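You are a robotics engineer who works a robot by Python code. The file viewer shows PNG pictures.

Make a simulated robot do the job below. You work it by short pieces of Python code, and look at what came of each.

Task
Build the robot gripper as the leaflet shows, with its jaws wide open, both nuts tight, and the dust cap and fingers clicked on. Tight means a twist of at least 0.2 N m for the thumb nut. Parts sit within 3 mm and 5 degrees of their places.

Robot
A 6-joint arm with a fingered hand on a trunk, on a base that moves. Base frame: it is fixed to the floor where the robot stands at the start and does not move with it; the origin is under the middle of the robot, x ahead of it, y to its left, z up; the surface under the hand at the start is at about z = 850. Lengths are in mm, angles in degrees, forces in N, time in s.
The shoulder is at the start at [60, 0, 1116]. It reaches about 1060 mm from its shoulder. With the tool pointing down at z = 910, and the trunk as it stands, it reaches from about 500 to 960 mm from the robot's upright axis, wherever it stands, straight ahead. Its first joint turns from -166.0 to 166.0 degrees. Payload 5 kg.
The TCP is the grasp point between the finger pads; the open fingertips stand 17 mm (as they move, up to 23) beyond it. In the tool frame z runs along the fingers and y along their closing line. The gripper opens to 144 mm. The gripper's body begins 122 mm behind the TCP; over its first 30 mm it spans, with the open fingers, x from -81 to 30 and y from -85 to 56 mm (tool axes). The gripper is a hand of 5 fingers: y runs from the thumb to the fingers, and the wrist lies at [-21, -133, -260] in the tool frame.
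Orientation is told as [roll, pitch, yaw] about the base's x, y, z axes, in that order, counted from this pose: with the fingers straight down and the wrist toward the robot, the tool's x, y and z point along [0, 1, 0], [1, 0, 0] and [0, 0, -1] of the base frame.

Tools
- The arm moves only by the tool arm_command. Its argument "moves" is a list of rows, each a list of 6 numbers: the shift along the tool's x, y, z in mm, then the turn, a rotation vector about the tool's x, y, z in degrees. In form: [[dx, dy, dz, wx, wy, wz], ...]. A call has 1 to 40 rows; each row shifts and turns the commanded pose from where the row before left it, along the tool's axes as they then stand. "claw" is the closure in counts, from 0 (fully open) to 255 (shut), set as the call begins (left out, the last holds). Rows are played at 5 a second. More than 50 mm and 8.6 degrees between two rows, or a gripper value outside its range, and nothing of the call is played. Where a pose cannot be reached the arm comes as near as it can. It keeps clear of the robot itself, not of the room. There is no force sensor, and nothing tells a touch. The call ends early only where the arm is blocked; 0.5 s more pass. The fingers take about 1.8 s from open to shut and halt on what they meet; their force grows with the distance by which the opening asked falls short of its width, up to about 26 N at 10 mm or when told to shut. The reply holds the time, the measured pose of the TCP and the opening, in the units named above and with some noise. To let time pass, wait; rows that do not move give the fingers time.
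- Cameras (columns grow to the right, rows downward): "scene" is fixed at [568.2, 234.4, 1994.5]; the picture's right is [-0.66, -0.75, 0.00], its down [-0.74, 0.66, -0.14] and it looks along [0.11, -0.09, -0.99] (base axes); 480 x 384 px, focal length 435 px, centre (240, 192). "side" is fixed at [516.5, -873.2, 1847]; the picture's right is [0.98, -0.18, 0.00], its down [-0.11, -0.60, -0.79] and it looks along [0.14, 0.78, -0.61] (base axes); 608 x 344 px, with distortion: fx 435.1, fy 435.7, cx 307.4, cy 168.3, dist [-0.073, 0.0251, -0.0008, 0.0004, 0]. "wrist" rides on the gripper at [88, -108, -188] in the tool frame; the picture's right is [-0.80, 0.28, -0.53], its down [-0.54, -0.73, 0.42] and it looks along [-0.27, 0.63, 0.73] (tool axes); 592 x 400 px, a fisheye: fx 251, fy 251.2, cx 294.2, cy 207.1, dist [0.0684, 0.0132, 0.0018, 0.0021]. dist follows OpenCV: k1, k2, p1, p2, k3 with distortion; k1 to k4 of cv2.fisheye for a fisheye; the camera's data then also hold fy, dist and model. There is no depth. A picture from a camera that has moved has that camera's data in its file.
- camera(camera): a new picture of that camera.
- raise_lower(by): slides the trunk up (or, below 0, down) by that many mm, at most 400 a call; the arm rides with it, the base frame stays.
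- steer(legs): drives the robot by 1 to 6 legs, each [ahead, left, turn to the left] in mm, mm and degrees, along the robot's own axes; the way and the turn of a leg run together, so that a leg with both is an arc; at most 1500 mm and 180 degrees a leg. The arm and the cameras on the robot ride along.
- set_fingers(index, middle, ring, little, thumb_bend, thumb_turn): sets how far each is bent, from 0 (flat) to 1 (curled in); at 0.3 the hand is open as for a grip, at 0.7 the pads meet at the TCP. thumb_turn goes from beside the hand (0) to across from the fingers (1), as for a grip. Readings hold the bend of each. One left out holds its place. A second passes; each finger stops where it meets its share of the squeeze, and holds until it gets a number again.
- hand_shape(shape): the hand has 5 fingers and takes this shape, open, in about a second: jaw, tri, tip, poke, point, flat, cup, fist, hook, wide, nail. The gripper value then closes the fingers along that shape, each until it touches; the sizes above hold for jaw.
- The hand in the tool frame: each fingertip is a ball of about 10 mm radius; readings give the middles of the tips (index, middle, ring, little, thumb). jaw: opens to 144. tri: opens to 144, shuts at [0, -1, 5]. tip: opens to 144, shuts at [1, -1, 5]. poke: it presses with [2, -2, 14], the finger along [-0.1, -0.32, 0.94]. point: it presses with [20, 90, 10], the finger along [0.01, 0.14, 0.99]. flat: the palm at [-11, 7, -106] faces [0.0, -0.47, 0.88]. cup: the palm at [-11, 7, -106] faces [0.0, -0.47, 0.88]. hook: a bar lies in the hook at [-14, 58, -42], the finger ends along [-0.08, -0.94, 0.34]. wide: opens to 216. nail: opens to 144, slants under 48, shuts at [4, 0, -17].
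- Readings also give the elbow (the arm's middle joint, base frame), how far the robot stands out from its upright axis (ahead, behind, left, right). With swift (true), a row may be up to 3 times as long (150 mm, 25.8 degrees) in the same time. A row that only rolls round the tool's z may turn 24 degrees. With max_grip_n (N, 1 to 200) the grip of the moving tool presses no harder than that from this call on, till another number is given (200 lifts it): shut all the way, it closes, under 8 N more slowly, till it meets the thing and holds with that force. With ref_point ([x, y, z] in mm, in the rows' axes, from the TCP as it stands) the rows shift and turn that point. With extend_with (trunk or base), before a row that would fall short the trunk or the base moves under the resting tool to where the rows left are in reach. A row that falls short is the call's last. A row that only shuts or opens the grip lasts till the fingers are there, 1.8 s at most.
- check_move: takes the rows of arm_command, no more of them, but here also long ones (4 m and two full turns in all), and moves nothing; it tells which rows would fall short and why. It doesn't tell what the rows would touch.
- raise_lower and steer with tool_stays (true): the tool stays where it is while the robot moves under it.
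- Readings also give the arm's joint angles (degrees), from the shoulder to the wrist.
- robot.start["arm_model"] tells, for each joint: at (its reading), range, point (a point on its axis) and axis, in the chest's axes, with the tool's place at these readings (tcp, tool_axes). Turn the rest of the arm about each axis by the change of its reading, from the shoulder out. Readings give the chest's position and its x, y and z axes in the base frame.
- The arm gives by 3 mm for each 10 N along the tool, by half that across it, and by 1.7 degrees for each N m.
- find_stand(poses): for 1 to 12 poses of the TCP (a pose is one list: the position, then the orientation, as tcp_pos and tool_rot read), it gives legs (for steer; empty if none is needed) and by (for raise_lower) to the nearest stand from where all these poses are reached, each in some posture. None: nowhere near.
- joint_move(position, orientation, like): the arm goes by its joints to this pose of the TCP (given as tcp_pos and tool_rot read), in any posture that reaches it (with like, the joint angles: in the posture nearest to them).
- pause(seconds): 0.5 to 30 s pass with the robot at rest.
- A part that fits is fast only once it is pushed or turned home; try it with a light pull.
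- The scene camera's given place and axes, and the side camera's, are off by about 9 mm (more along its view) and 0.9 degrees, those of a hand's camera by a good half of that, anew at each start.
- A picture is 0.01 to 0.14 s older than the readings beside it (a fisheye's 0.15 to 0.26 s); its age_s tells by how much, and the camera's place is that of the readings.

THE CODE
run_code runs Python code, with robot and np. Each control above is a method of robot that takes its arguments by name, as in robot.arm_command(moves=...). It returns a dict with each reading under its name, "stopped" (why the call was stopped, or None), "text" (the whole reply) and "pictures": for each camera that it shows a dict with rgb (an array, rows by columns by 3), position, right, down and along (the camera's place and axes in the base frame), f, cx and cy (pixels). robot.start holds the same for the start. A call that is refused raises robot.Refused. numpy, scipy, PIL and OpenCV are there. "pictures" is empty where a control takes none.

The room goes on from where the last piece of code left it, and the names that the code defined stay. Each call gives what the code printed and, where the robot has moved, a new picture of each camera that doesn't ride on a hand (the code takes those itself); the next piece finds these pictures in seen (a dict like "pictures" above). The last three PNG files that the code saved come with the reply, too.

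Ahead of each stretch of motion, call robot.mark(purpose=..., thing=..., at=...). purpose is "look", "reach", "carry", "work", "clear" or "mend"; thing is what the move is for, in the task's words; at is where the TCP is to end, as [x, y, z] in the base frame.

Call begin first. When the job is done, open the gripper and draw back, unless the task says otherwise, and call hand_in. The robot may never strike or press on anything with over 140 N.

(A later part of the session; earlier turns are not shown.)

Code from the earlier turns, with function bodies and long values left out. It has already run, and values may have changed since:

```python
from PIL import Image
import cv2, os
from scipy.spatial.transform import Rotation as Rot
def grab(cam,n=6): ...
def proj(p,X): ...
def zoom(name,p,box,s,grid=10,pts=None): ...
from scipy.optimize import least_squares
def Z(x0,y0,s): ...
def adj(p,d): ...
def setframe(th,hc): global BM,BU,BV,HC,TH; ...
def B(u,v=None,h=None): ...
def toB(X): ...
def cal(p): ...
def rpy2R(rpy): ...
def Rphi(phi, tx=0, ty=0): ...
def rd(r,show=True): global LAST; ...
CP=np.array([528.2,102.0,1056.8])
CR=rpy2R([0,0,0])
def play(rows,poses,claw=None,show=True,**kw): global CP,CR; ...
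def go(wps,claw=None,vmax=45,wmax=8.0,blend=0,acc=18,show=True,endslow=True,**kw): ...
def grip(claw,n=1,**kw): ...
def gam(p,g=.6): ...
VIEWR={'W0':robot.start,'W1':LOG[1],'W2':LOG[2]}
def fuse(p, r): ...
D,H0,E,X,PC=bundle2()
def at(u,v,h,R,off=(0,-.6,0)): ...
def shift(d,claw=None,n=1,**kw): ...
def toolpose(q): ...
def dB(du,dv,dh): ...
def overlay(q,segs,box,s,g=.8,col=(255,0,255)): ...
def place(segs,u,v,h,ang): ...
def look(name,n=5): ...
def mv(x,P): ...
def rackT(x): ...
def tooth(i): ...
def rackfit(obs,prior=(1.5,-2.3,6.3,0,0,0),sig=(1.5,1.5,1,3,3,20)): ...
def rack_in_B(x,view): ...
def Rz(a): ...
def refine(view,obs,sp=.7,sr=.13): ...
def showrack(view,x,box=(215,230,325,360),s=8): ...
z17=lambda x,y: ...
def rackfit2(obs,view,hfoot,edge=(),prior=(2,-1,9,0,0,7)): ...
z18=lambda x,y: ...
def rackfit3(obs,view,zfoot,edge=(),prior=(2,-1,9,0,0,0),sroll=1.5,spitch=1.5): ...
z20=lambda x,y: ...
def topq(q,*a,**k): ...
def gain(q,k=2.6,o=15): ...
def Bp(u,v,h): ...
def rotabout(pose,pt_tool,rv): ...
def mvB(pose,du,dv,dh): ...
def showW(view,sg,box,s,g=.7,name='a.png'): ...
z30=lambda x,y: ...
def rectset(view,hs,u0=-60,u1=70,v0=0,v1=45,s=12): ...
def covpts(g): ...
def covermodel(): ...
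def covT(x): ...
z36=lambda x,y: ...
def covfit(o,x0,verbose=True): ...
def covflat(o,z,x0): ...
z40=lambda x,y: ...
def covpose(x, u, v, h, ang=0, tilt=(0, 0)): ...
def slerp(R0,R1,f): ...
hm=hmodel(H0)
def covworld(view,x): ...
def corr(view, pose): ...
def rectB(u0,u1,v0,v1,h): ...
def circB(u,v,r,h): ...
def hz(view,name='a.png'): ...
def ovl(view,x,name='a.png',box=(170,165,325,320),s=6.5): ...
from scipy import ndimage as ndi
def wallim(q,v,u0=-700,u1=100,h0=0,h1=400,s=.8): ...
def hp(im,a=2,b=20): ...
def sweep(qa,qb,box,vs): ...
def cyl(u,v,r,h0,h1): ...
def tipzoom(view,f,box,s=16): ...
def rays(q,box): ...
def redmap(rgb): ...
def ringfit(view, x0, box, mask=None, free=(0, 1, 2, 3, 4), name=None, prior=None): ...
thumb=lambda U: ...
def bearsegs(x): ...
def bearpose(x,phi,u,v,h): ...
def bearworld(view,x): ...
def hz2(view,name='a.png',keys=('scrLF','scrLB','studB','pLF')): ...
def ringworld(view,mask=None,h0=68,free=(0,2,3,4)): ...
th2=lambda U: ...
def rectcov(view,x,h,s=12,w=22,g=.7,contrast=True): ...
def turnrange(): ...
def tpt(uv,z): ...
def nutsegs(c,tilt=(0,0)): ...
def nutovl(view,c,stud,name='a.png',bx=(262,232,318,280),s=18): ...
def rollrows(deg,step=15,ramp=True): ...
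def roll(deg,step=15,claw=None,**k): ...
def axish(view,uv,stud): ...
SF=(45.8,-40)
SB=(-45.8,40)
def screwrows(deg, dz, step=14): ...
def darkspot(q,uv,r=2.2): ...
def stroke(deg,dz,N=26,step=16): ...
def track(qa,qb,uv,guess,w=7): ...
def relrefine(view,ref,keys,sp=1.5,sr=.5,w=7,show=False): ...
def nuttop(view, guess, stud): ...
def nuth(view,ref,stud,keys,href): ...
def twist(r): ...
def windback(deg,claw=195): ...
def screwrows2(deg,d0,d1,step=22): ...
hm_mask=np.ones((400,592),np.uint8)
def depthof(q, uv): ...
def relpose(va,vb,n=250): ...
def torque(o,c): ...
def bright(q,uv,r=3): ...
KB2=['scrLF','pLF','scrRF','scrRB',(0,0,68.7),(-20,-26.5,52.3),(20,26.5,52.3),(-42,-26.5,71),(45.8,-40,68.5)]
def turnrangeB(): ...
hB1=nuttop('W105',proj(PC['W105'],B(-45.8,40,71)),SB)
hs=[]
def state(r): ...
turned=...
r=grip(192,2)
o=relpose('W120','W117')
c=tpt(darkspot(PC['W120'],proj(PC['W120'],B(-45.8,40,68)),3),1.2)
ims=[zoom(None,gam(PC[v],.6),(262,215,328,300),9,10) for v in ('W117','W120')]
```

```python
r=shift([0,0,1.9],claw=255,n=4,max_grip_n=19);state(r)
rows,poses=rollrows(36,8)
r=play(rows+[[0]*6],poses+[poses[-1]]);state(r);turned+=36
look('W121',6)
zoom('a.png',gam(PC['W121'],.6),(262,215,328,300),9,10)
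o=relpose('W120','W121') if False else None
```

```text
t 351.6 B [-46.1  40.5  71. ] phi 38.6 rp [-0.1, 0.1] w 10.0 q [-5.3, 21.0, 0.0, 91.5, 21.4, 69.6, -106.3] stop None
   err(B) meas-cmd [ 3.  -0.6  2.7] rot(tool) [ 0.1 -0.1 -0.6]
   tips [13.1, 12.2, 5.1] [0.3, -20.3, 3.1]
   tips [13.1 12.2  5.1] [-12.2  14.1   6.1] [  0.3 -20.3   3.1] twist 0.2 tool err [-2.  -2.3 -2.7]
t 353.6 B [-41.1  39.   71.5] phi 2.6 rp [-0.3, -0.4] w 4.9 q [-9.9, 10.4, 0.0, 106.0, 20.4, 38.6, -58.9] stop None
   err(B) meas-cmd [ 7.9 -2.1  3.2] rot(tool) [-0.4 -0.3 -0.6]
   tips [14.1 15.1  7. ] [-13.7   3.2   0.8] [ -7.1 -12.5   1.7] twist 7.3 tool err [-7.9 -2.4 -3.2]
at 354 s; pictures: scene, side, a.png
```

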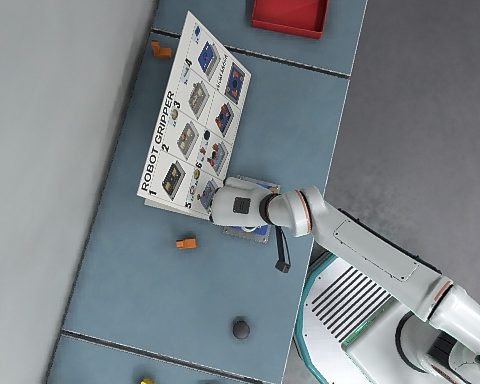

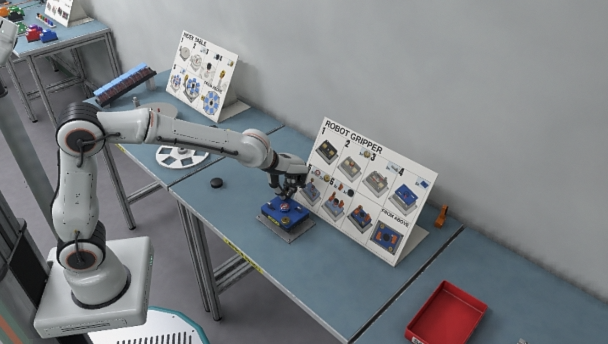

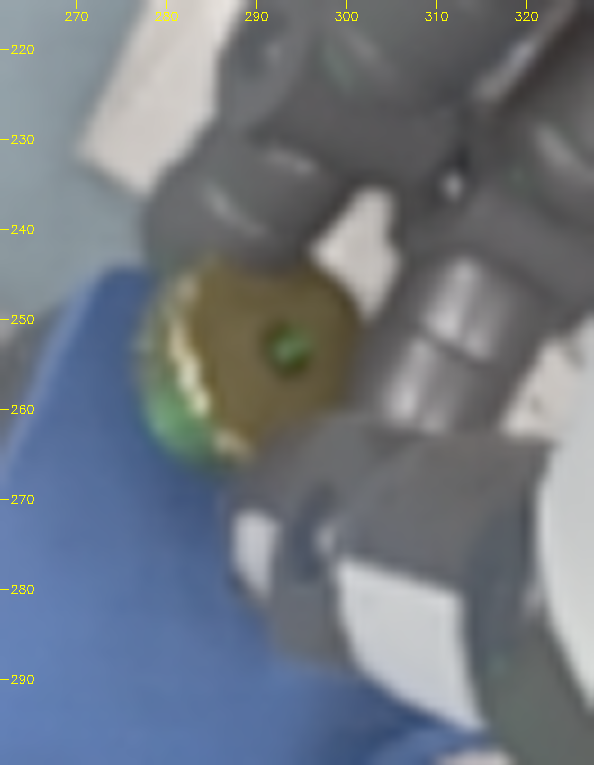

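```python
robot.mark(purpose='mend',thing='thumb nut',at=B(-45.8,40,70).tolist())
r=grip(192,2)
look('W122',6)
o=relpose('W122','W121')
hh=darkspot(PC['W122'],proj(PC['W122'],B(-45.8,40,68)),3);c=tpt(hh,1.2);print(c,hh);torque(o,c-o[:3])
ims=[zoom(None,gam(PC[v],.6),(262,215,328,300),9,10) for v in ('W121','W122')]
Image.fromarray(np.hstack(ims)).save('a.png')
```

```text
t 355.3 B [-46.5  39.7  70.6] phi 2.7 rp [0.1, 0.4] w 36.2 q [-10.3, 10.6, 0.0, 105.5, 19.3, 39.5, -57.8] stop None
   err(B) meas-cmd [ 2.6 -1.4  2.3] rot(tool) [ 0.4  0.1 -0.7]
   tips [12.5, 27.2, 5.4] [-1.4, -30.8, 4.6] bend [0.6, 0.6, 0.95, 0.96, 0.59, 1.0]
W122 -> W121 72 pts, tool shift [-5.23, -0.9, 0.74] turn [-0.57, -0.443, 0.064] median res 0.04
[-0.3  0.3  1.2] (np.float64(296.3722414711415), np.float64(257.52402721875643))
force on hand [-34.9, -6.0] moment at TCP 0.038 about the nut -0.024 N m
at 355 s; pictures: scene, side, a.png
```

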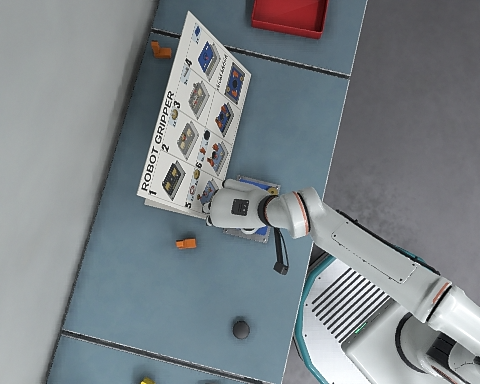

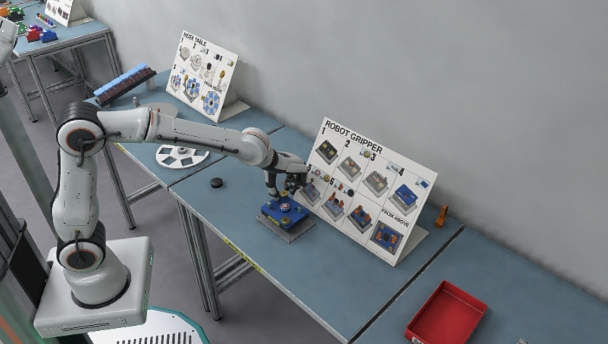

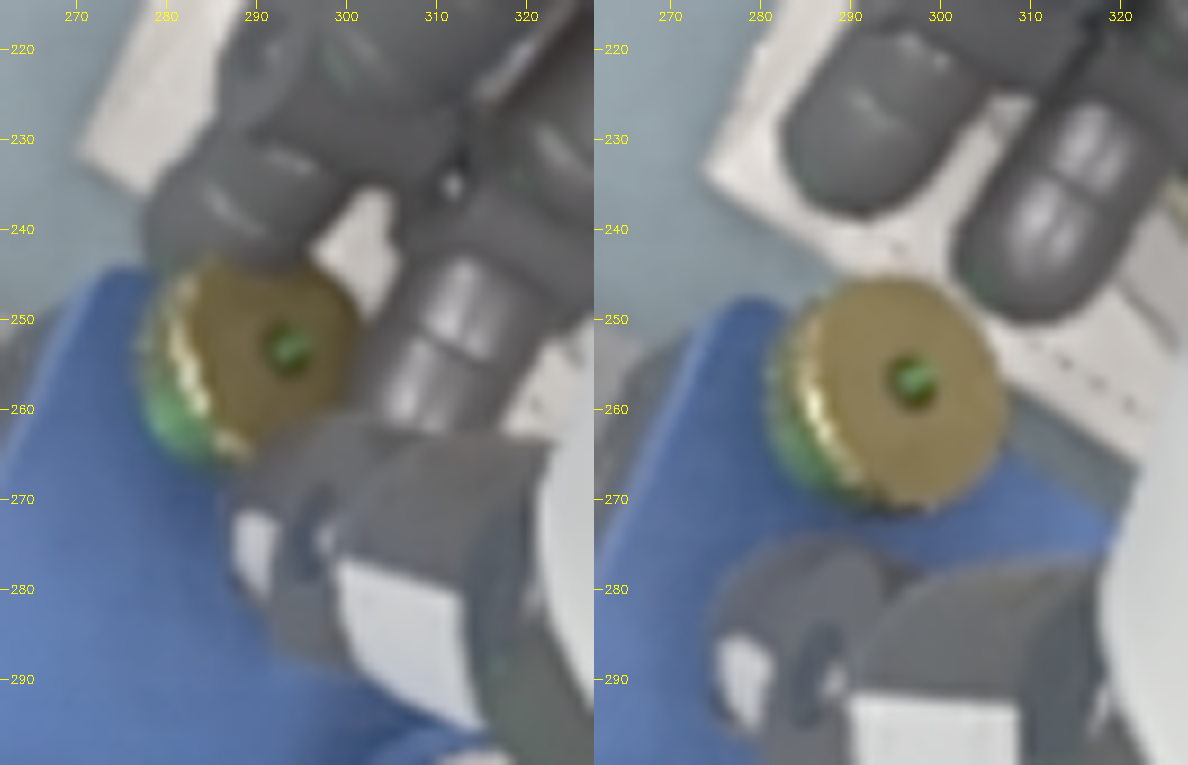

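```python
robot.mark(purpose='work',thing='thumb nut',at=B(-45.8,40,70).tolist())
r=shift([-0.3,0,-2.5],claw=255,n=4,max_grip_n=14);state(r)
ims=[zoom(None,gam(look('W123',3),.6),(262,215,328,300),6,10)]
for k in range(2):
    rows,poses=rollrows(45,12);r=play(rows+[[0]*6],poses+[poses[-1]]);state(r);turned+=45
    ims.append(zoom(None,gam(look('W%d'%(124+k),4),.6),(262,215,328,300),6,10))
    if abs(twist(r))>2.8 or (np.array(r['tcp_pos'])-CP)[2]>3:break
print(turned)
Image.fromarray(np.hstack(ims)).save('a.png')
```

```text
t 356.6 B [-46.3  42.3  71.2] phi 2.6 rp [0.0, 0.1] w 11.9 q [-10.2, 10.4, 0.0, 105.6, 19.7, 39.2, -58.1] stop None
   err(B) meas-cmd [2.5 1.2 0.4] rot(tool) [ 0.1 -0.  -0.6]
   tips [12.9, 13.1, 5.5] [-0.2, -19.6, 4.7]
   tips [12.9 13.1  5.5] [-13.5  12.6   4.5] [ -0.2 -19.6   4.7] twist -0.1 tool err [-2.5  1.1 -0.4]
t 358.4 B [-45.8  40.6  71.6] phi -42.4 rp [0.2, -0.1] w 9.2 q [-22.3, 8.0, 0.0, 108.8, -41.9, 39.4, 41.5] stop None
   err(B) meas-cmd [ 3.  -0.5  0.8] rot(tool) [-0.1  0.2 -0.6]
   tips [13.2 12.6  6.2] [-12.2  10.3   4.9] [ -3.3 -16.3   3.8] twist 3.8 tool err [-2.6  1.6 -0.8]
1644
at 359 s; pictures: scene, side, a.png
```

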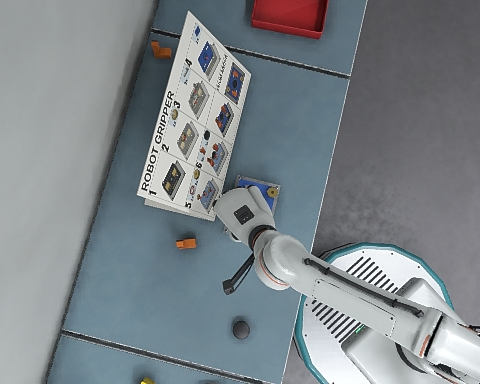

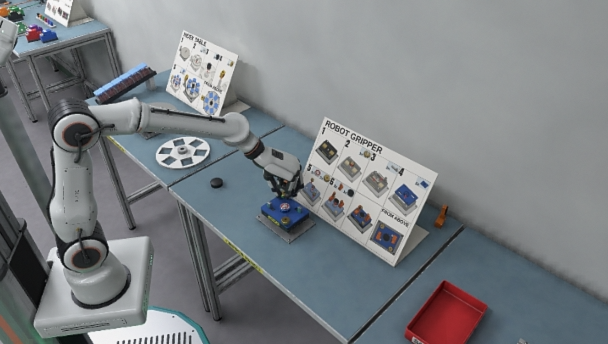

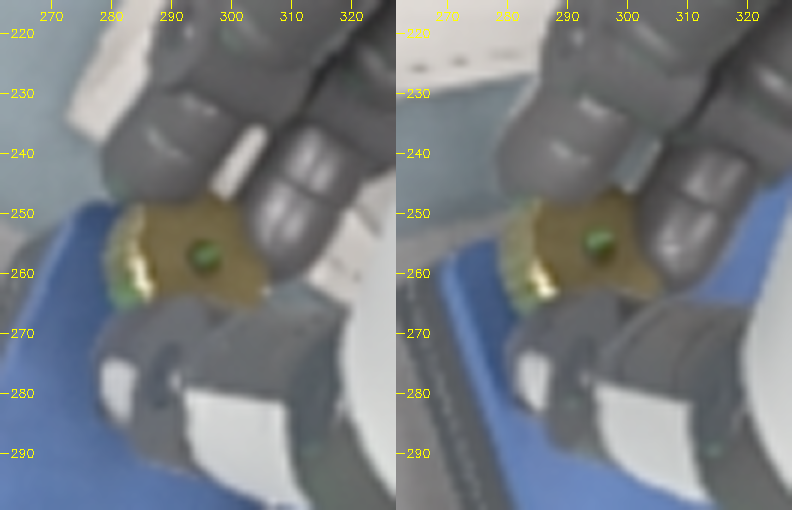

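```python
r=grip(192,2)
look('W126',6)
o=relpose('W126','W124')
hh=darkspot(PC['W126'],proj(PC['W126'],B(-45.8,40,68)),3);c=tpt(hh,1.2);print(c,hh);torque(o,c-o[:3])
ims=[zoom(None,gam(PC[v],.6),(255,215,335,315),7,10) for v in ('W124','W126')]
Image.fromarray(np.hstack(ims)).save('a.png')
zoom('b.png',gam(PC['W126'],.8),(150,100,450,400),3.4,20)
```

```text
t 360.1 B [-48.1  41.   71.3] phi -42.3 rp [0.2, -0.2] w 37.0 q [-22.4, 8.1, 0.0, 108.7, -42.0, 39.5, 41.5] stop None
   err(B) meas-cmd [ 0.7 -0.2  0.5] rot(tool) [-0.2  0.2 -0.7]
   tips [13.1, 27.7, 6.3] [-1.3, -28.4, 4.1] bend [0.6, 0.6, 0.95, 0.96, 0.59, 1.0]
W126 -> W124 141 pts, tool shift [-1.72, -0.68, -0.17] turn [0.059, 0.031, 0.066] median res 0.13
[-1.1  0.6  1.2] (np.float64(297.0406029625018), np.float64(257.6380155711315))
force on hand [-11.5, -4.5] moment at TCP 0.039 about the nut -0.027 N m
at 360 s; pictures: scene, side, a.png, b.png
```

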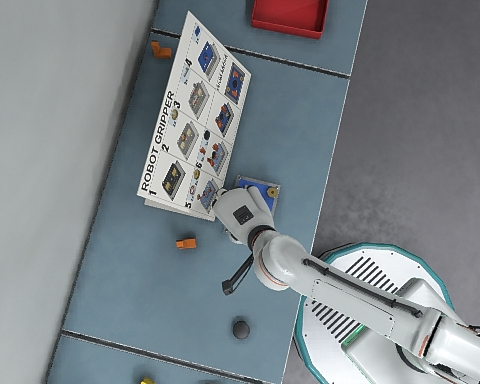

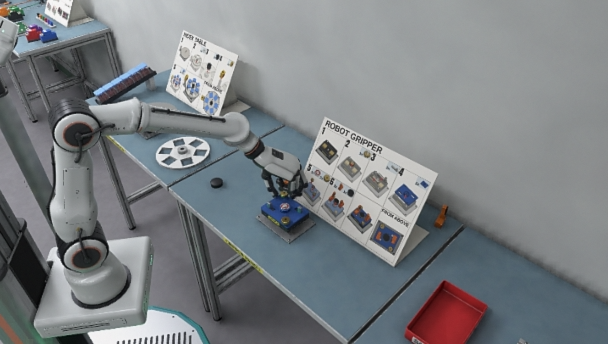

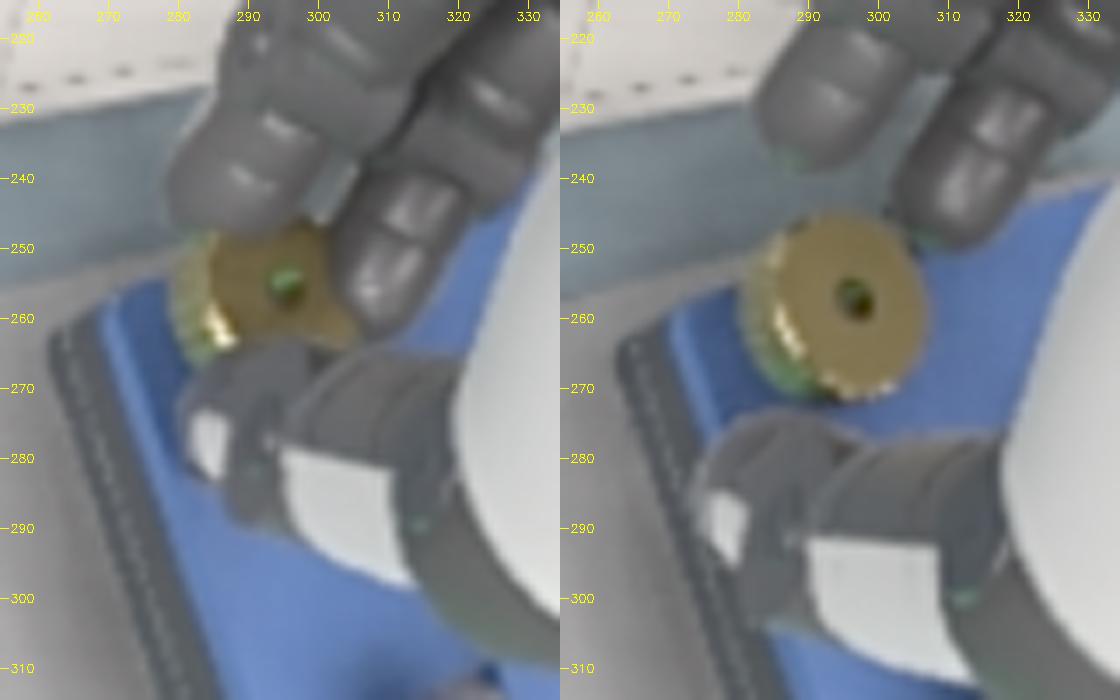

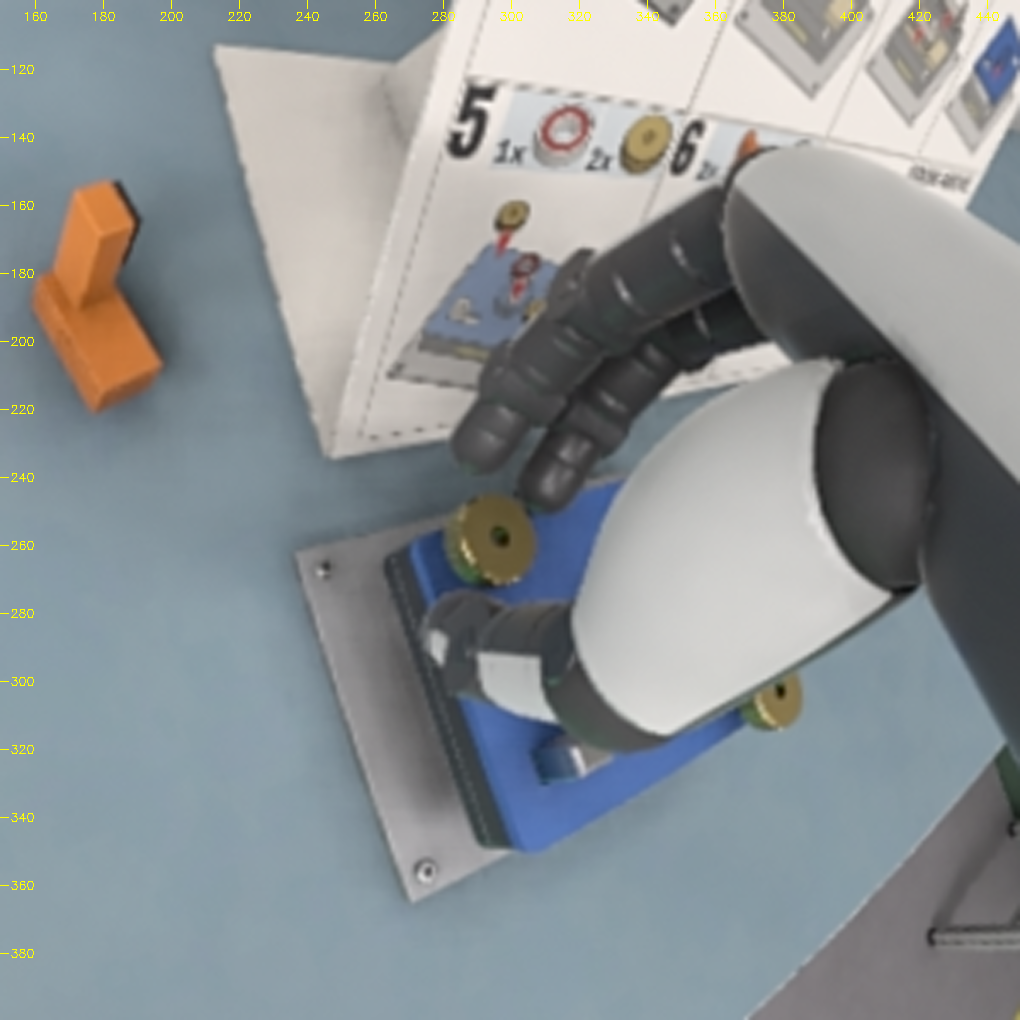

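```python
z=Z(150,100,3.4);q=PC['W126']
o={'scrLB':darkspot(q,z(324,570),1.5),'scrLF':darkspot(q,z(427,871),1.5),'pLB':z(295,553),'pLF':z(412,901)}
refine('W126',o)
q=PC['W126']
hF=darkspot(q,z(780,691),2);print(hF);axish('W126',hF,SF);axish('W126',hh,SB)
def nutB(u,v,top):return [circB(u,v,13,top-.6),circB(u,v,13,top-9.5),circB(u,v,3,top)]
cs=place(covermodel()[:3],0,0,52.3,0)
a=overlay(q,nutB(45.8,-40,68.5)+cs,(355,285,395,325),14,.7);b=overlay(q,nutB(-45.8,40,68)+cs,(262,238,312,278),14,.7)
Image.fromarray(np.hstack([a,b])).save('a.png')
sd=grab('side',12);qd=dict(PC['SD']);qd['rgb']=sd['rgb']
bx=(258,195,315,240);a=zoom(None,gam(qd,.7),bx,12,10);b=overlay(qd,nutB(45.8,-40,68.5)+cs,bx,12,.7);Image.fromarray(np.hstack([a,b])).save('b.png')
```

```text
W126 corr [-0.4  0.2 -0.  -0.  -0.   0.1] res 0.49810697353780137 tool [-47.2  39.9  70.7] cmd [-48.8  41.1  70.8]
(np.float64(379.0950518737608), np.float64(302.7495058962133))
W126 nut top h 69.22 miss [-0.17, -0.67]
W126 nut top h 69.16 miss [0.04, -0.3]
at 360 s; pictures: a.png, b.png
```

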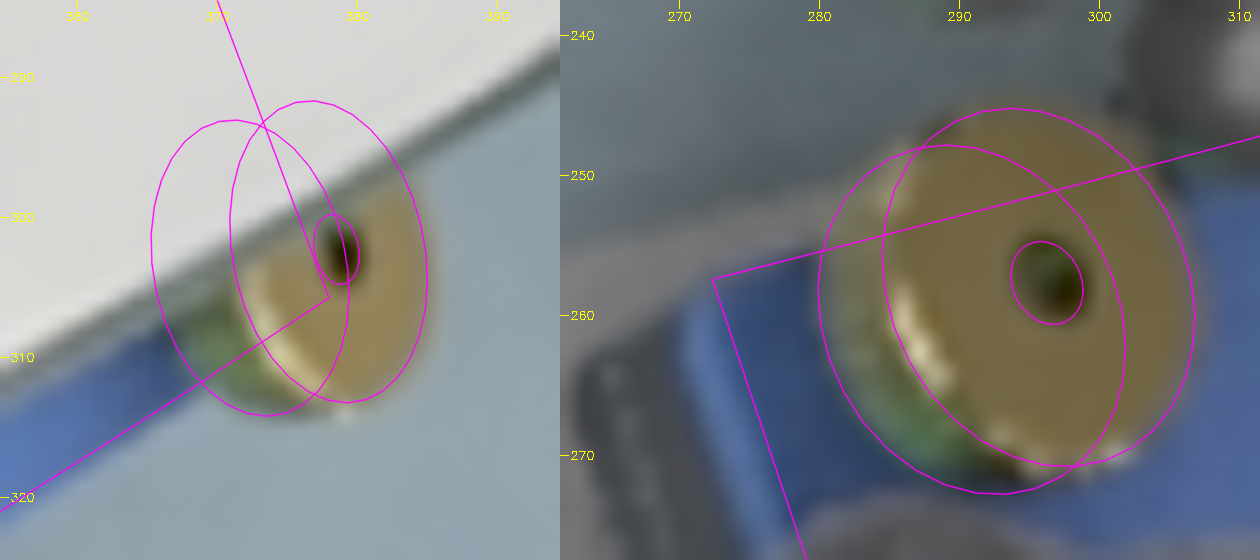

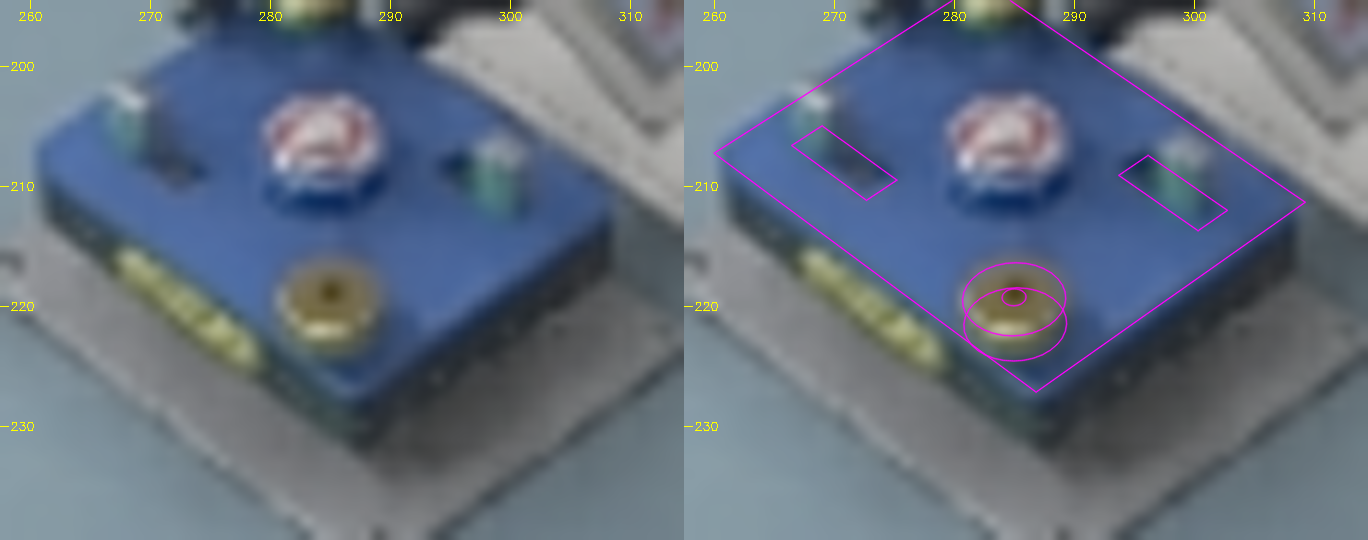

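```python
def autorefine(view,keys=('scrLF','scrLB','scrRF','scrRB'),extra={}):
    q=cal(fuse(globals()[view],VIEWR[view]));o=dict(extra)
    for k in keys:
        c=proj(q,hm[k]);x,y=int(round(c[0])),int(round(c[1]))
        if not(8<x<584 and 8<y<392) or hm_mask[y,x]==0:continue
        g=q['rgb'].mean(2);G=ndi.gaussian_filter(g,.8)-ndi.gaussian_filter(g,2.2);w=G[y-2:y+3,x-2:x+3];j=np.unravel_index(w.argmin(),w.shape)
        if w.min()<-4:o[k]=darkspot(q,(x-2+j[1],y-2+j[0]),1.6)
    print(list(o),end=' ');return refine(view,o)
for v,S in (('W95',SF),('W97',SF),('W120',SB),('W122',SB),('W126',SB)):
    autorefine(v);hh=darkspot(PC[v],proj(PC[v],B(S[0],S[1],69)),3);axish(v,hh,S);print('    reading',toB(np.array(VIEWR[v]['tcp_pos'])),'tilt',VIEWR[v]['tool_rot'][:2])
```

```text
['scrLF'] W95 corr [-0.5  0.4 -0.1 -0.1 -0.1 -0. ] res 0.13429589685623 tool [ 44.5 -39.3  69.8] cmd [ 42.1 -39.8  70.6]
W95 nut top h 68.28 miss [-0.45, 0.01]
    reading [ 43.7 -38.3  70.5] tilt [0.1, -0.1]
['scrLF', 'scrLB'] W97 corr [-0.7  0.5 -0.1 -0.1 -0.2 -0. ] res 0.23933974996259622 tool [ 45.4 -41.5  70.2] cmd [ 43.2 -41.2  70.2]
W97 nut top h 68.62 miss [0.29, -0.22]
    reading [ 45.3 -40.3  70.6] tilt [-0.1, -0.1]
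['scrLF', 'scrRB'] W120 corr [-0.1 -0.2 -2.2 -0.1  0.   0. ] res 0.4070057264977436 tool [-45.8  39.2  72.7] cmd [-49.1  41.1  70.2]
W120 nut top h 70.22 miss [-0.01, 0.0]
    reading [-47.8  40.9  70.9] tilt [0.0, 0.1]
['scrLF', 'scrLB', 'scrRF'] W122 corr [-1.   0.   0.5  0.  -0.1  0.1] res 0.5351182451023817 tool [-46.4  39.2  69.7] cmd [-49.1  41.1  68.3]
W122 nut top h 67.97 miss [0.54, -0.42]
    reading [-46.5  39.7  70.6] tilt [0.1, 0.4]
['scrLF', 'scrLB'] W126 corr [-0.4  0.3  0.2 -0.  -0.1  0. ] res 0.5353710240028704 tool [-47.1  40.   70.5] cmd [-48.8  41.1  70.8]
W126 nut top h 69.07 miss [0.03, -0.24]
    reading [-48.1  41.   71.3] tilt [0.2, -0.2]
at 360 s; pictures: none, as the robot has not moved
```

```python
r=shift([-0.9,0.2,0.5],claw=255,n=4,max_grip_n=19);state(r)
ims=[zoom(None,gam(look('W127',3),.6),(262,215,328,300),6,10)]
for k in range(2):
    rows,poses=rollrows(40,11);r=play(rows+[[0]*6],poses+[poses[-1]]);state(r);turned+=40
    ims.append(zoom(None,gam(look('W%d'%(128+k),5),.6),(262,215,328,300),6,10))
    lag=np.degrees(Rot.from_matrix(CR.T@rpy2R(r['tool_rot'])).as_rotvec())[2]
    if lag<-1.05 or (np.array(r['tcp_pos'])-CP)[2]>3:break
print(turned)
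Image.fromarray(np.hstack(ims)).save('a.png')
```

```text
t 361.4 B [-46.4  39.6  70.6] phi -42.3 rp [0.2, -0.2] w 14.5 q [-22.3, 8.0, 0.0, 108.7, -42.0, 39.5, 41.5] stop None
   err(B) meas-cmd [ 1.6 -1.1  0.3] rot(tool) [-0.2  0.2 -0.7]
   tips [12.4, 15.3, 6.0] [-1.2, -21.2, 3.7]
   tips [12.4 15.3  6. ] [-12.3  15.5   6.3] [ -1.2 -21.2   3.7] twist 1.2 tool err [-1.9  0.3 -0.3]
t 363.0 B [-46.8  40.1  70.6] phi -82.4 rp [0.3, 0.1] w 9.4 q [-29.8, 17.8, 0.0, 96.0, -61.7, 74.6, 74.5] stop None
   err(B) meas-cmd [ 1.2 -0.6  0.3] rot(tool) [ 0.1  0.3 -0.6]
   tips [13.6 11.3  6. ] [-12.7  10.7   3.4] [ -1.8 -17.2   2.9] twist 2.2 tool err [-0.8  1.1 -0.3]
t 365.3 B [-50.4  36.6  72.8] phi -123.2 rp [-0.4, 0.2] w 3.7 q [-30.2, 32.7, 0.0, 73.8, -69.1, 113.6, 84.7] stop stopped in row 6: the arm was blocked; the commanded pose is now the measured one
time: 365.3
tcp_pos: [628.1, 186.4, 922.8]
tool_rot: [-0.4, 0.2, -88.2]
gripper_width: 3.7
shape: tri
bend: [0.65, 0.71, 1.0, 1.0, 0.68, 1.0]
fingertips: [[13.4, 15.0, 7.6], [-12.4, 4.4, 2.8], [-35.8, -5.7, -93.2], [-52.6, -8.5, -99.3], [-7.5, -7.6, 1.5]]
joint angles: [-30.2, 32.7, 0.0, 73.8, -69.1, 113.6, 84.7]
elbow: [252.8, 112.1, 1263.2]
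joints allow a turn about the tool's z of: [40.0, -90.0]
trunk travel left (down, up): [-396.0, 194.0]
robot x, y, heading: [-0.9, 0.6, -0.2]
stands out: [729.0, 319.0, 372.0, 319.0]
chest position: [-0.1, 0.7, 987.0]
chest axes: [[1.0, -0.0001, -0.0006], [0.0001, 1.0, -0.0011], [0.0006, 0.0011, 1.0]]
stopped in row 6: the arm was blocked; the commanded pose is now the measured one
   tips [13.4 15.   7.6] [-12.4   4.4   2.8] [-7.5 -7.6  1.5] twist 8.0 tool err [0. 0. 0.]
1724
at 365 s; pictures: scene, side, a.png
```

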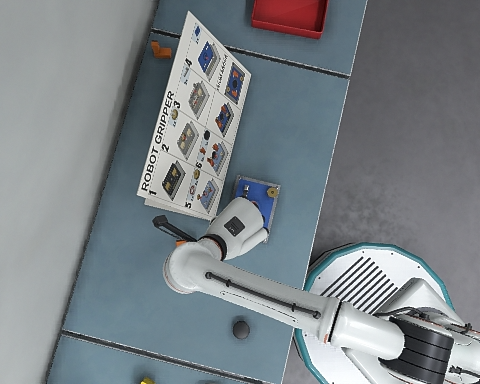

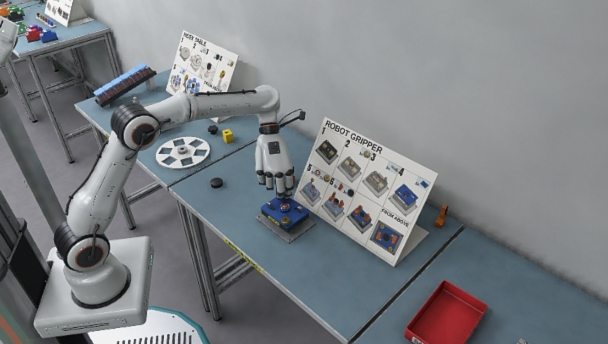

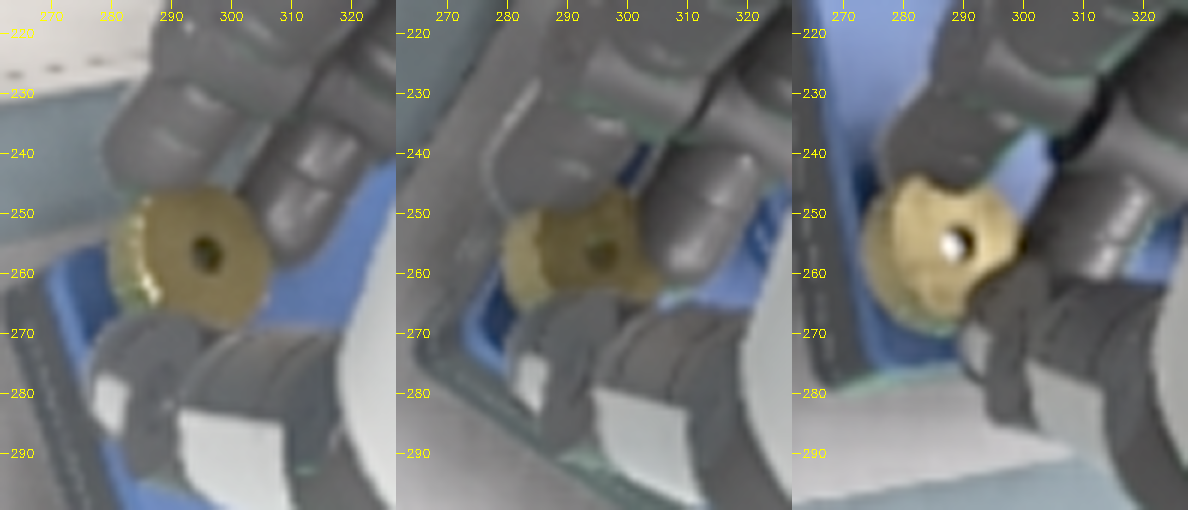

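```python
robot.mark(purpose='mend',thing='thumb nut',at=B(-46.5,40.2,70.5).tolist())
print(toB(CP))
r=go([(dB(1,1,0.5),CR),(B(-46.8,40.3,71.2),Rphi(-95))],claw=188,vmax=4,acc=3,wmax=8)
r=grip(188,1)
q=look('W130',6)
autorefine('W130');hh=darkspot(PC['W130'],proj(PC['W130'],B(-45.8,40,69)),3);axish('W130',hh,SB);print(hh,tpt(hh,1.5))
zoom('a.png',gam(PC['W130'],.6),(255,215,335,315),9,10)
```

```text
[-50.4  36.6  72.8]
t 366.8 B [-46.6  38.5  71.8] phi -94.6 rp [0.1, 0.0] w 39.4 q [-30.7, 22.0, 0.0, 89.9, -64.2, 86.3, 78.7] stop None
   err(B) meas-cmd [ 0.2 -1.8  0.6] rot(tool) [ 0.   0.1 -0.4]
t 367.1 B [-46.8  38.5  71.9] phi -94.6 rp [0.1, -0.2] w 39.1 q [-30.7, 22.0, 0.0, 90.0, -64.3, 86.3, 78.8] stop None
   err(B) meas-cmd [ 0.  -1.8  0.7] rot(tool) [-0.2  0.1 -0.4]
   tips [12.7, 28.7, 5.8] [-0.2, -29.9, 3.8] bend [0.59, 0.59, 0.95, 0.96, 0.59, 1.0]
['scrLB'] W130 corr [ 0.3  0.1  0.  -0.   0.  -0. ] res 0.08121977583516582 tool [-46.4  38.7  72.2] cmd [-46.8  40.3  71.2]
W130 nut top h 69.05 miss [-0.57, -0.59]
(np.float64(294.277920306102), np.float64(257.79393648375543)) [ 1.6 -1.   1.5]
at 367 s; pictures: scene, side, a.png
```

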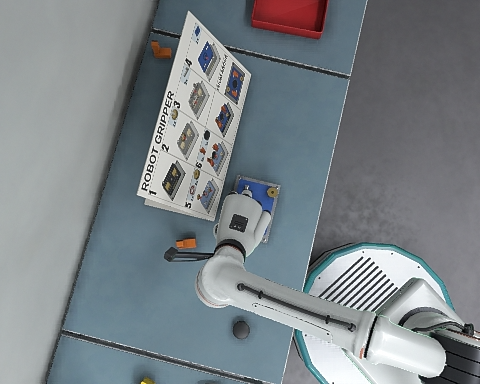

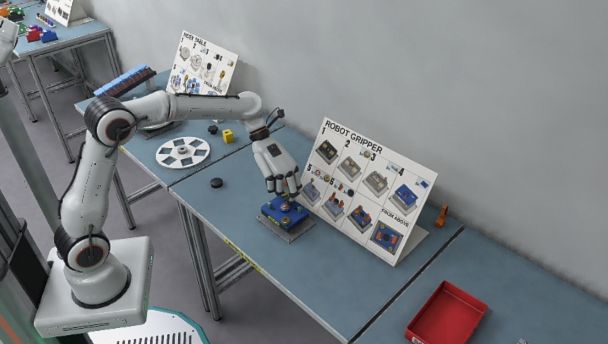

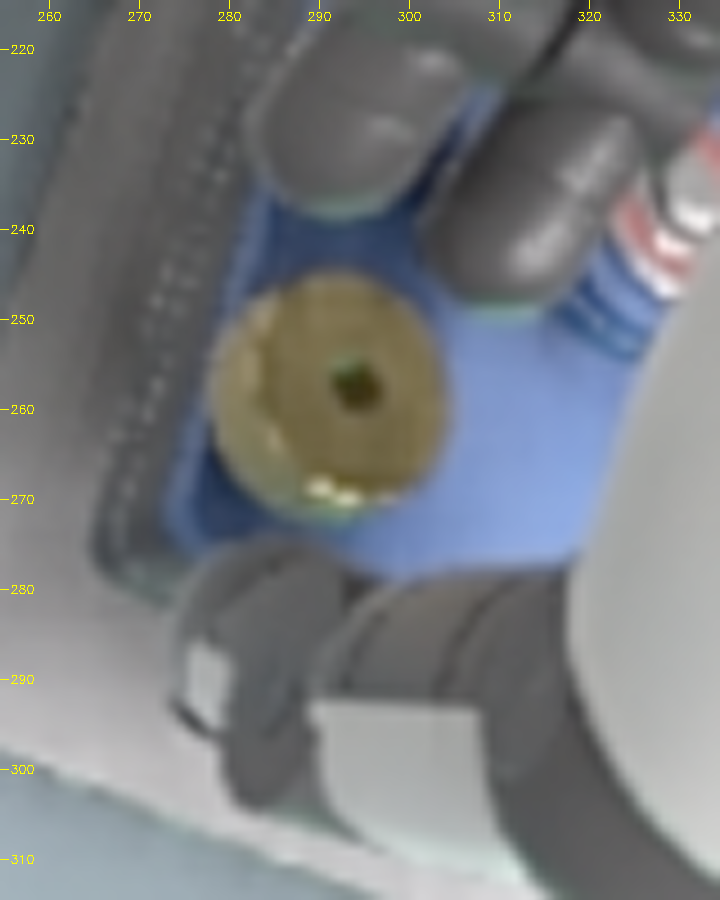

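```python
robot.mark(purpose='work',thing='thumb nut',at=B(-45.8,40,70).tolist())
def relpose2(va,vb,n=250):
    # as relpose, but starts from the poses of the readings, for larger turns
    qa=PC[va];qb=PC[vb]
    ga=np.clip(qa['rgb'].mean(2),0,255).astype(np.uint8);gb=np.clip(qb['rgb'].mean(2),0,255).astype(np.uint8)
    pa=cv2.goodFeaturesToTrack(ga,n,.01,6,mask=hm_mask,blockSize=5).reshape(-1,2)
    P=[];PB=[]
    g=np.arange(-5,6.)
    for uv in pa:
        X3,k=depthof(qa,uv)
        if X3 is None or k=='housing':continue
        c=proj(qb,X3)
        if not(10<c[0]<582 and 10<c[1]<390) or hm_mask[int(c[1]),int(c[0])]==0:continue
        X4=[depthof(qa,uv+d)[0] for d in (np.array([1.,0]),np.array([0,1.]))]
        if any(x is None for x in X4):continue
        A=np.array([proj(qb,x)-c for x in X4]).T
        if abs(np.linalg.det(A)-1)>.5:continue
        G=np.stack(np.meshgrid(g,g),-1).reshape(-1,2)
        a=ndi.map_coordinates(ga.astype(float),(G+uv)[:,::-1].T,order=1);a=a-a.mean();a/=np.linalg.norm(a)+1e-9
        gbf=gb.astype(float)
        def res(d):
            b=ndi.map_coordinates(gbf,(G@A.T+c+d)[:,::-1].T,order=1);b=b-b.mean();return b/(np.linalg.norm(b)+1e-9)-a
        s=least_squares(res,np.zeros(2),diff_step=None,x_scale=1,max_nfev=25,method='lm',**{}) if False else least_squares(res,np.array([.01,.01]),max_nfev=25)
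        if s.cost<.06:P.append(X3);PB.append(c+s.x)
    P=np.array(P);PB=np.array(PB)
    s=least_squares(lambda x:((proj(adj(qb,x),P)-PB)/.2).ravel(),np.zeros(6),loss='cauchy')
    pA,RA=toolpose(qa);pB,RB=toolpose(adj(qb,s.x))
    out=np.r_[RB.T@(pB-pA),np.degrees(Rot.from_matrix(RA.T@RB).as_rotvec())]
    print(va,'->',vb,len(P),'pts, tool shift',out[:3].round(2).tolist(),'turn',out[3:].round(3).tolist(),'median res %.2f'%(np.median(np.abs(s.fun))*.2));return out
r=shift([0.8,-0.4,2.0],claw=255,n=5,max_grip_n=19);state(r)
look('W131',4)
rows,poses=rollrows(14,5);r=play(rows+[[0]*6],poses+[poses[-1]]);state(r);turned+=14
look('W132',5)
o=relpose2('W131','W132')
ims=[zoom(None,gam(PC[v],.6),(262,215,328,300),8,10) for v in ('W131','W132')]
Image.fromarray(np.hstack(ims)).save('a.png')
```

```text
t 368.6 B [-48.3  39.9  70.3] phi -94.6 rp [0.1, -0.2] w 14.5 q [-30.8, 22.2, 0.0, 89.9, -64.3, 86.3, 79.1] stop None
   err(B) meas-cmd [-1.2 -1.2  1.1] rot(tool) [-0.2  0.1 -0.4]
   tips [11.8, 17.6, 4.6] [0.4, -19.8, 5.4]
   tips [11.8 17.6  4.6] [-12.9  16.3   5.2] [  0.4 -19.8   5.4] twist -0.9 tool err [-1.3 -1.1 -1.1]
t 370.6 B [-49.2  36.1  73.1] phi -108.9 rp [0.2, -0.1] w 3.5 q [-31.0, 27.1, 0.0, 82.6, -66.8, 99.7, 83.0] stop None
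   err(B) meas-cmd [-2.  -5.   3.9] rot(tool) [-0.1  0.2 -0.1]
   tips [12.4 15.6  7.4] [-13.   -1.2  -0.6] [ -6.  -13.    2.5] twist 5.7 tool err [-5.4 -0.3 -3.9]
W131 -> W132 132 pts, tool shift [-3.66, -0.0, -1.42] turn [-0.109, -0.318, 14.008] median res 0.15
at 371 s; pictures: scene, side, a.png
```

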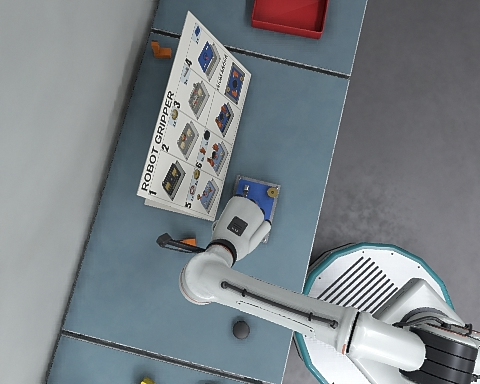

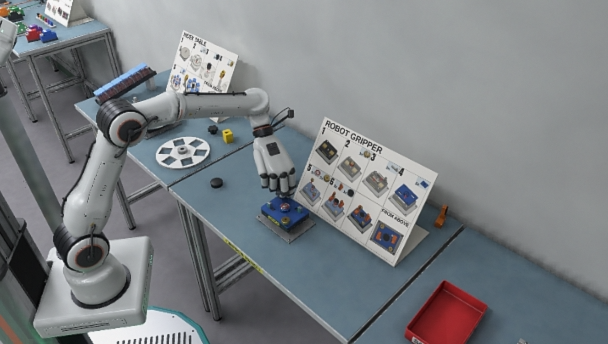

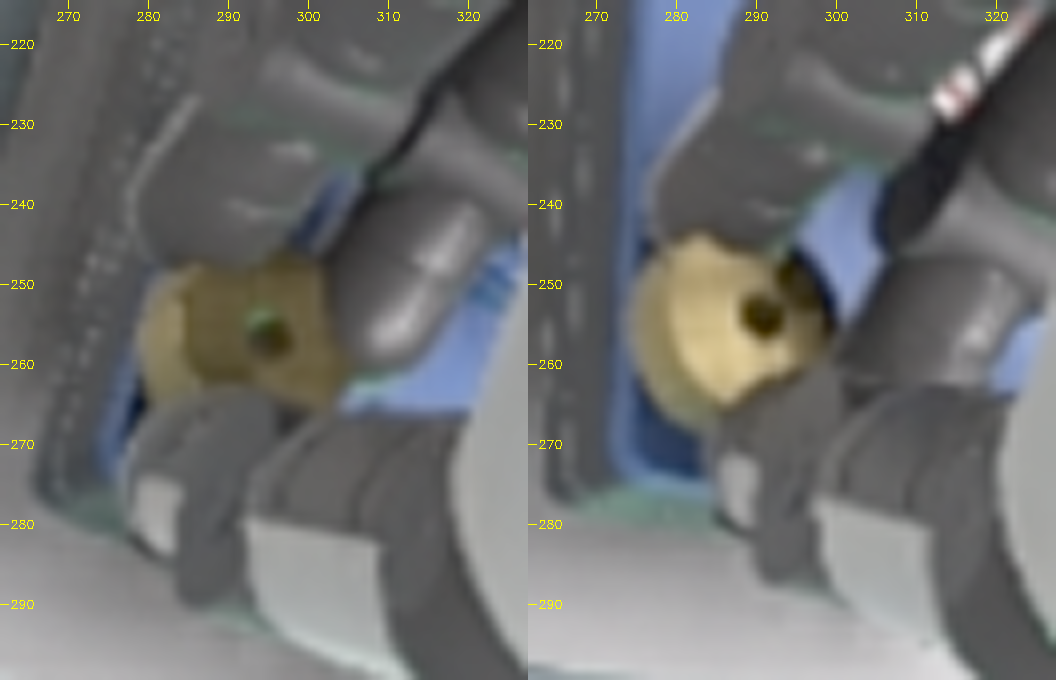

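```python
robot.mark(purpose='mend',thing='thumb nut',at=B(-46,38,69).tolist())
FM=np.array([0,21.5,5.8])
Rv=Rphi(12,7,0);ydir=(Rphi(12)[:,1]@BM)
pf=np.array([-46.3,40.8,0])+ydir*22.5
hi=at(pf[0],pf[1],65.5,Rv,FM);print(toB(hi[0]),'thumb end',toB(hi[0]+Rv@np.array([0,-19,17.])))
p1=dB(0,0,2.0)
r=go([(p1,CR)],claw=190)
rows,poses=rollrows(-112,22);r=play(rows,poses)
r=go([hi],vmax=3,acc=3,wmax=5)
r=grip(208,1);state(r)
q=look('W133',6)
autorefine('W133');hh=darkspot(PC['W133'],proj(PC['W133'],B(-45.8,40,69)),3);axish('W133',hh,SB)
p,R=toolpose(PC['W133']);f=np.array(r['fingertips']);print([toB(p+R@x).round(1).tolist() for x in f[[0,1,4]]])
zoom('a.png',gam(PC['W133'],.6),(250,205,340,315),8,10)
```

```text
[-46.7  42.6  73.9] thumb end [-42.3  22.2  59.3]
t 371.2 B [-48.9  36.3  73.5] phi -108.9 rp [0.0, -0.2] w 5.7 q [-31.0, 27.1, 0.0, 82.5, -66.7, 99.8, 82.6] stop None
   err(B) meas-cmd [-1.8 -4.8  2.3] rot(tool) [-0.2  0.  -0.1]
t 373.9 B [-47.3  40.3  71.7] phi 3.6 rp [-0.3, -0.3] w 37.6 q [-10.2, 10.2, 0.0, 105.9, 20.5, 39.2, -59.7] stop None
   err(B) meas-cmd [-0.2 -0.8  0.5] rot(tool) [-0.3 -0.3 -0.6]
t 375.5 B [-46.5  41.5  75.5] phi 12.6 rp [-0.4, 6.9] w 37.6 q [-10.7, 15.6, 0.0, 96.2, 10.4, 53.3, -64.8] stop None
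   err(B) meas-cmd [ 0.2 -1.2  1.6] rot(tool) [-0.1 -0.5 -0.6]
t 376.4 B [-46.2  41.9  75.4] phi 12.6 rp [-0.4, 6.9] w 26.9 q [-10.7, 15.7, 0.0, 96.1, 10.4, 53.3, -64.8] stop None
   err(B) meas-cmd [ 0.4 -0.7  1.5] rot(tool) [-0.1 -0.5 -0.6]
   tips [12.8, 23.2, 6.0] [-0.2, -25.5, 4.5] bend [0.63, 0.62, 0.95, 0.96, 0.62, 1.0]
   tips [12.8 23.2  6. ] [-13.4  23.6   5.9] [ -0.2 -25.5   4.5] twist -0.1 tool err [-0.3 -1.  -1.4]
['scrLF', 'scrLB', 'scrRF'] W133 corr [-1.   0.   0.7  0.  -0.1  0. ] res 0.38422812192592914 tool [-46.2  41.4  74.2] cmd [-46.7  42.6  73.9]
W133 nut top h 68.11 miss [-0.0, 0.0]
[[-63.5, 60.4, 65.4], [-38.0, 66.5, 65.6], [-40.4, 16.2, 72.9]]
at 376 s; pictures: scene, side, a.png
```

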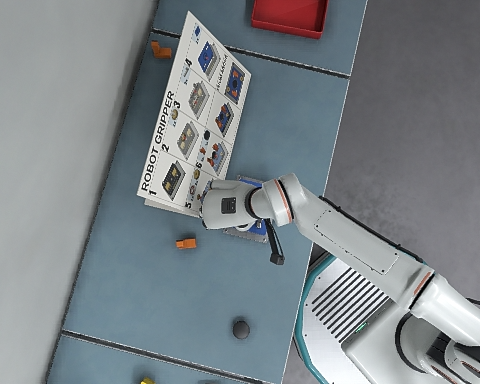

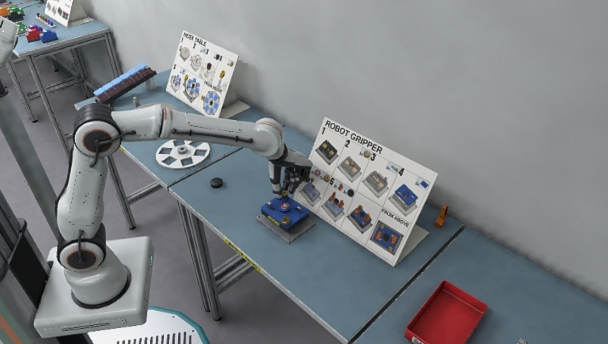

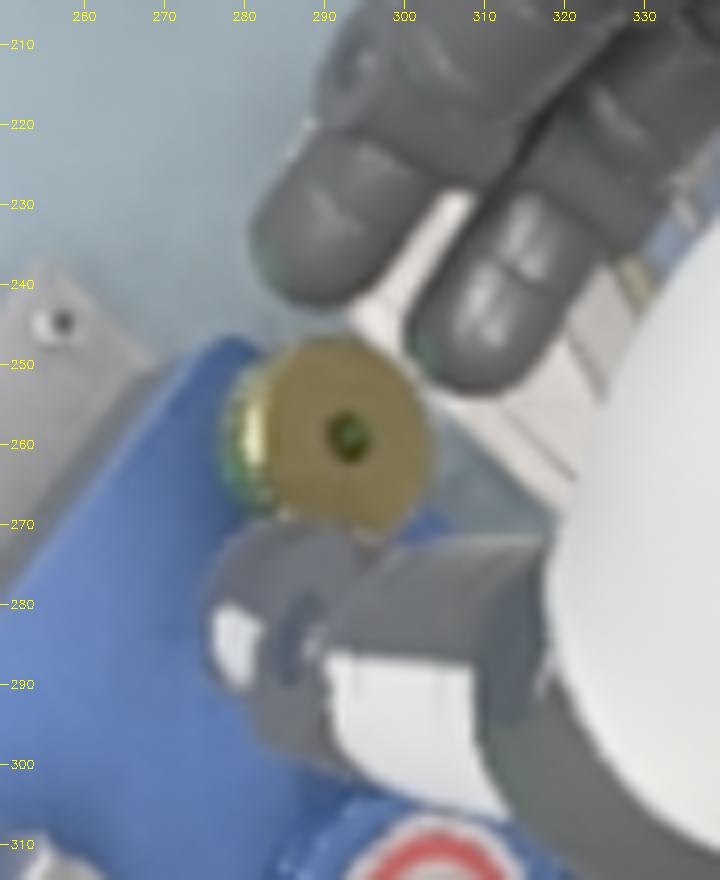

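```python
import inspect
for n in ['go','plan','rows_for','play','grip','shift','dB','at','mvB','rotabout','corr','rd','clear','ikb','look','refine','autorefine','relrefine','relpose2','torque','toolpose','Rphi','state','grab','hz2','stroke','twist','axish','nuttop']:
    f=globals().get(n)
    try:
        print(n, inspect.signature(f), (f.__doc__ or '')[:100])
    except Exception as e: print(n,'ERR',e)
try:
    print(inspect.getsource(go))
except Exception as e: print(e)
print(CP,toB(CP)); print(LAST.keys()); print(LAST['text'])
```

```text
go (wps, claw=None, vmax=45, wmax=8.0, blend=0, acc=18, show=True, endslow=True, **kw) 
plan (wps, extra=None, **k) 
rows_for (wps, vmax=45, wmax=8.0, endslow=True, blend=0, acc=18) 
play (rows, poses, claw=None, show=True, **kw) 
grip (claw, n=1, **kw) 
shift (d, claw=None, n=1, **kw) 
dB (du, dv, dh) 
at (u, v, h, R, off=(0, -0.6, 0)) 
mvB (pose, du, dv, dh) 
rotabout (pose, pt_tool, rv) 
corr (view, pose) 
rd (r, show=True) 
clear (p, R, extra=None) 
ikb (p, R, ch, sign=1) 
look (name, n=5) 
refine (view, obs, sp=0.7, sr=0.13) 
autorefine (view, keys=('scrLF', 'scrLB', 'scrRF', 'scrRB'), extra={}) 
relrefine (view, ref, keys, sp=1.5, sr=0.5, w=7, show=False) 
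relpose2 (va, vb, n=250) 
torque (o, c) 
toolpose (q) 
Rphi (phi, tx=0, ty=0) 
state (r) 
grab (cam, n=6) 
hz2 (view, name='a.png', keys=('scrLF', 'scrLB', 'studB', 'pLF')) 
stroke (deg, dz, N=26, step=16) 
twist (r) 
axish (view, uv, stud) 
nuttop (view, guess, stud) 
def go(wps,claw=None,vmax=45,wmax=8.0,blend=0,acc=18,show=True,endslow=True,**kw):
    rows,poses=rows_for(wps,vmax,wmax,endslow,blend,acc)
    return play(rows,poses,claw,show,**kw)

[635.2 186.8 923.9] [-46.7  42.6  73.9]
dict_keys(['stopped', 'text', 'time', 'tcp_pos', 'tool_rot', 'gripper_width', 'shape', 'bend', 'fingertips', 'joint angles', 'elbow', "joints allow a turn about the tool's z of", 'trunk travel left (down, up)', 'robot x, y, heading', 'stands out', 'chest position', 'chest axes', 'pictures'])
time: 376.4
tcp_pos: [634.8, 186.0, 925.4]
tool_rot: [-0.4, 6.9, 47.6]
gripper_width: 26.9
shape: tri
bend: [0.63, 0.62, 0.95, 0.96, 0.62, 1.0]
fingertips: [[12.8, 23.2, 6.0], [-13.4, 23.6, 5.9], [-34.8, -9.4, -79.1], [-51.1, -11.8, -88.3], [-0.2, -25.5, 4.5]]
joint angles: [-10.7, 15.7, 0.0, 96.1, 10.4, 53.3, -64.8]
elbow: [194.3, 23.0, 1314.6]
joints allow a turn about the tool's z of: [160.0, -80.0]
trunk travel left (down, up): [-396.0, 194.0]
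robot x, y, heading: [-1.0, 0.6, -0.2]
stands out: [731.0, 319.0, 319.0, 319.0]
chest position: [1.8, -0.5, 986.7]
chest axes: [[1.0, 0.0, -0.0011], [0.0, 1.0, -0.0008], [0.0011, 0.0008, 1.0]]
at 376 s; pictures: none, as the robot has not moved
```

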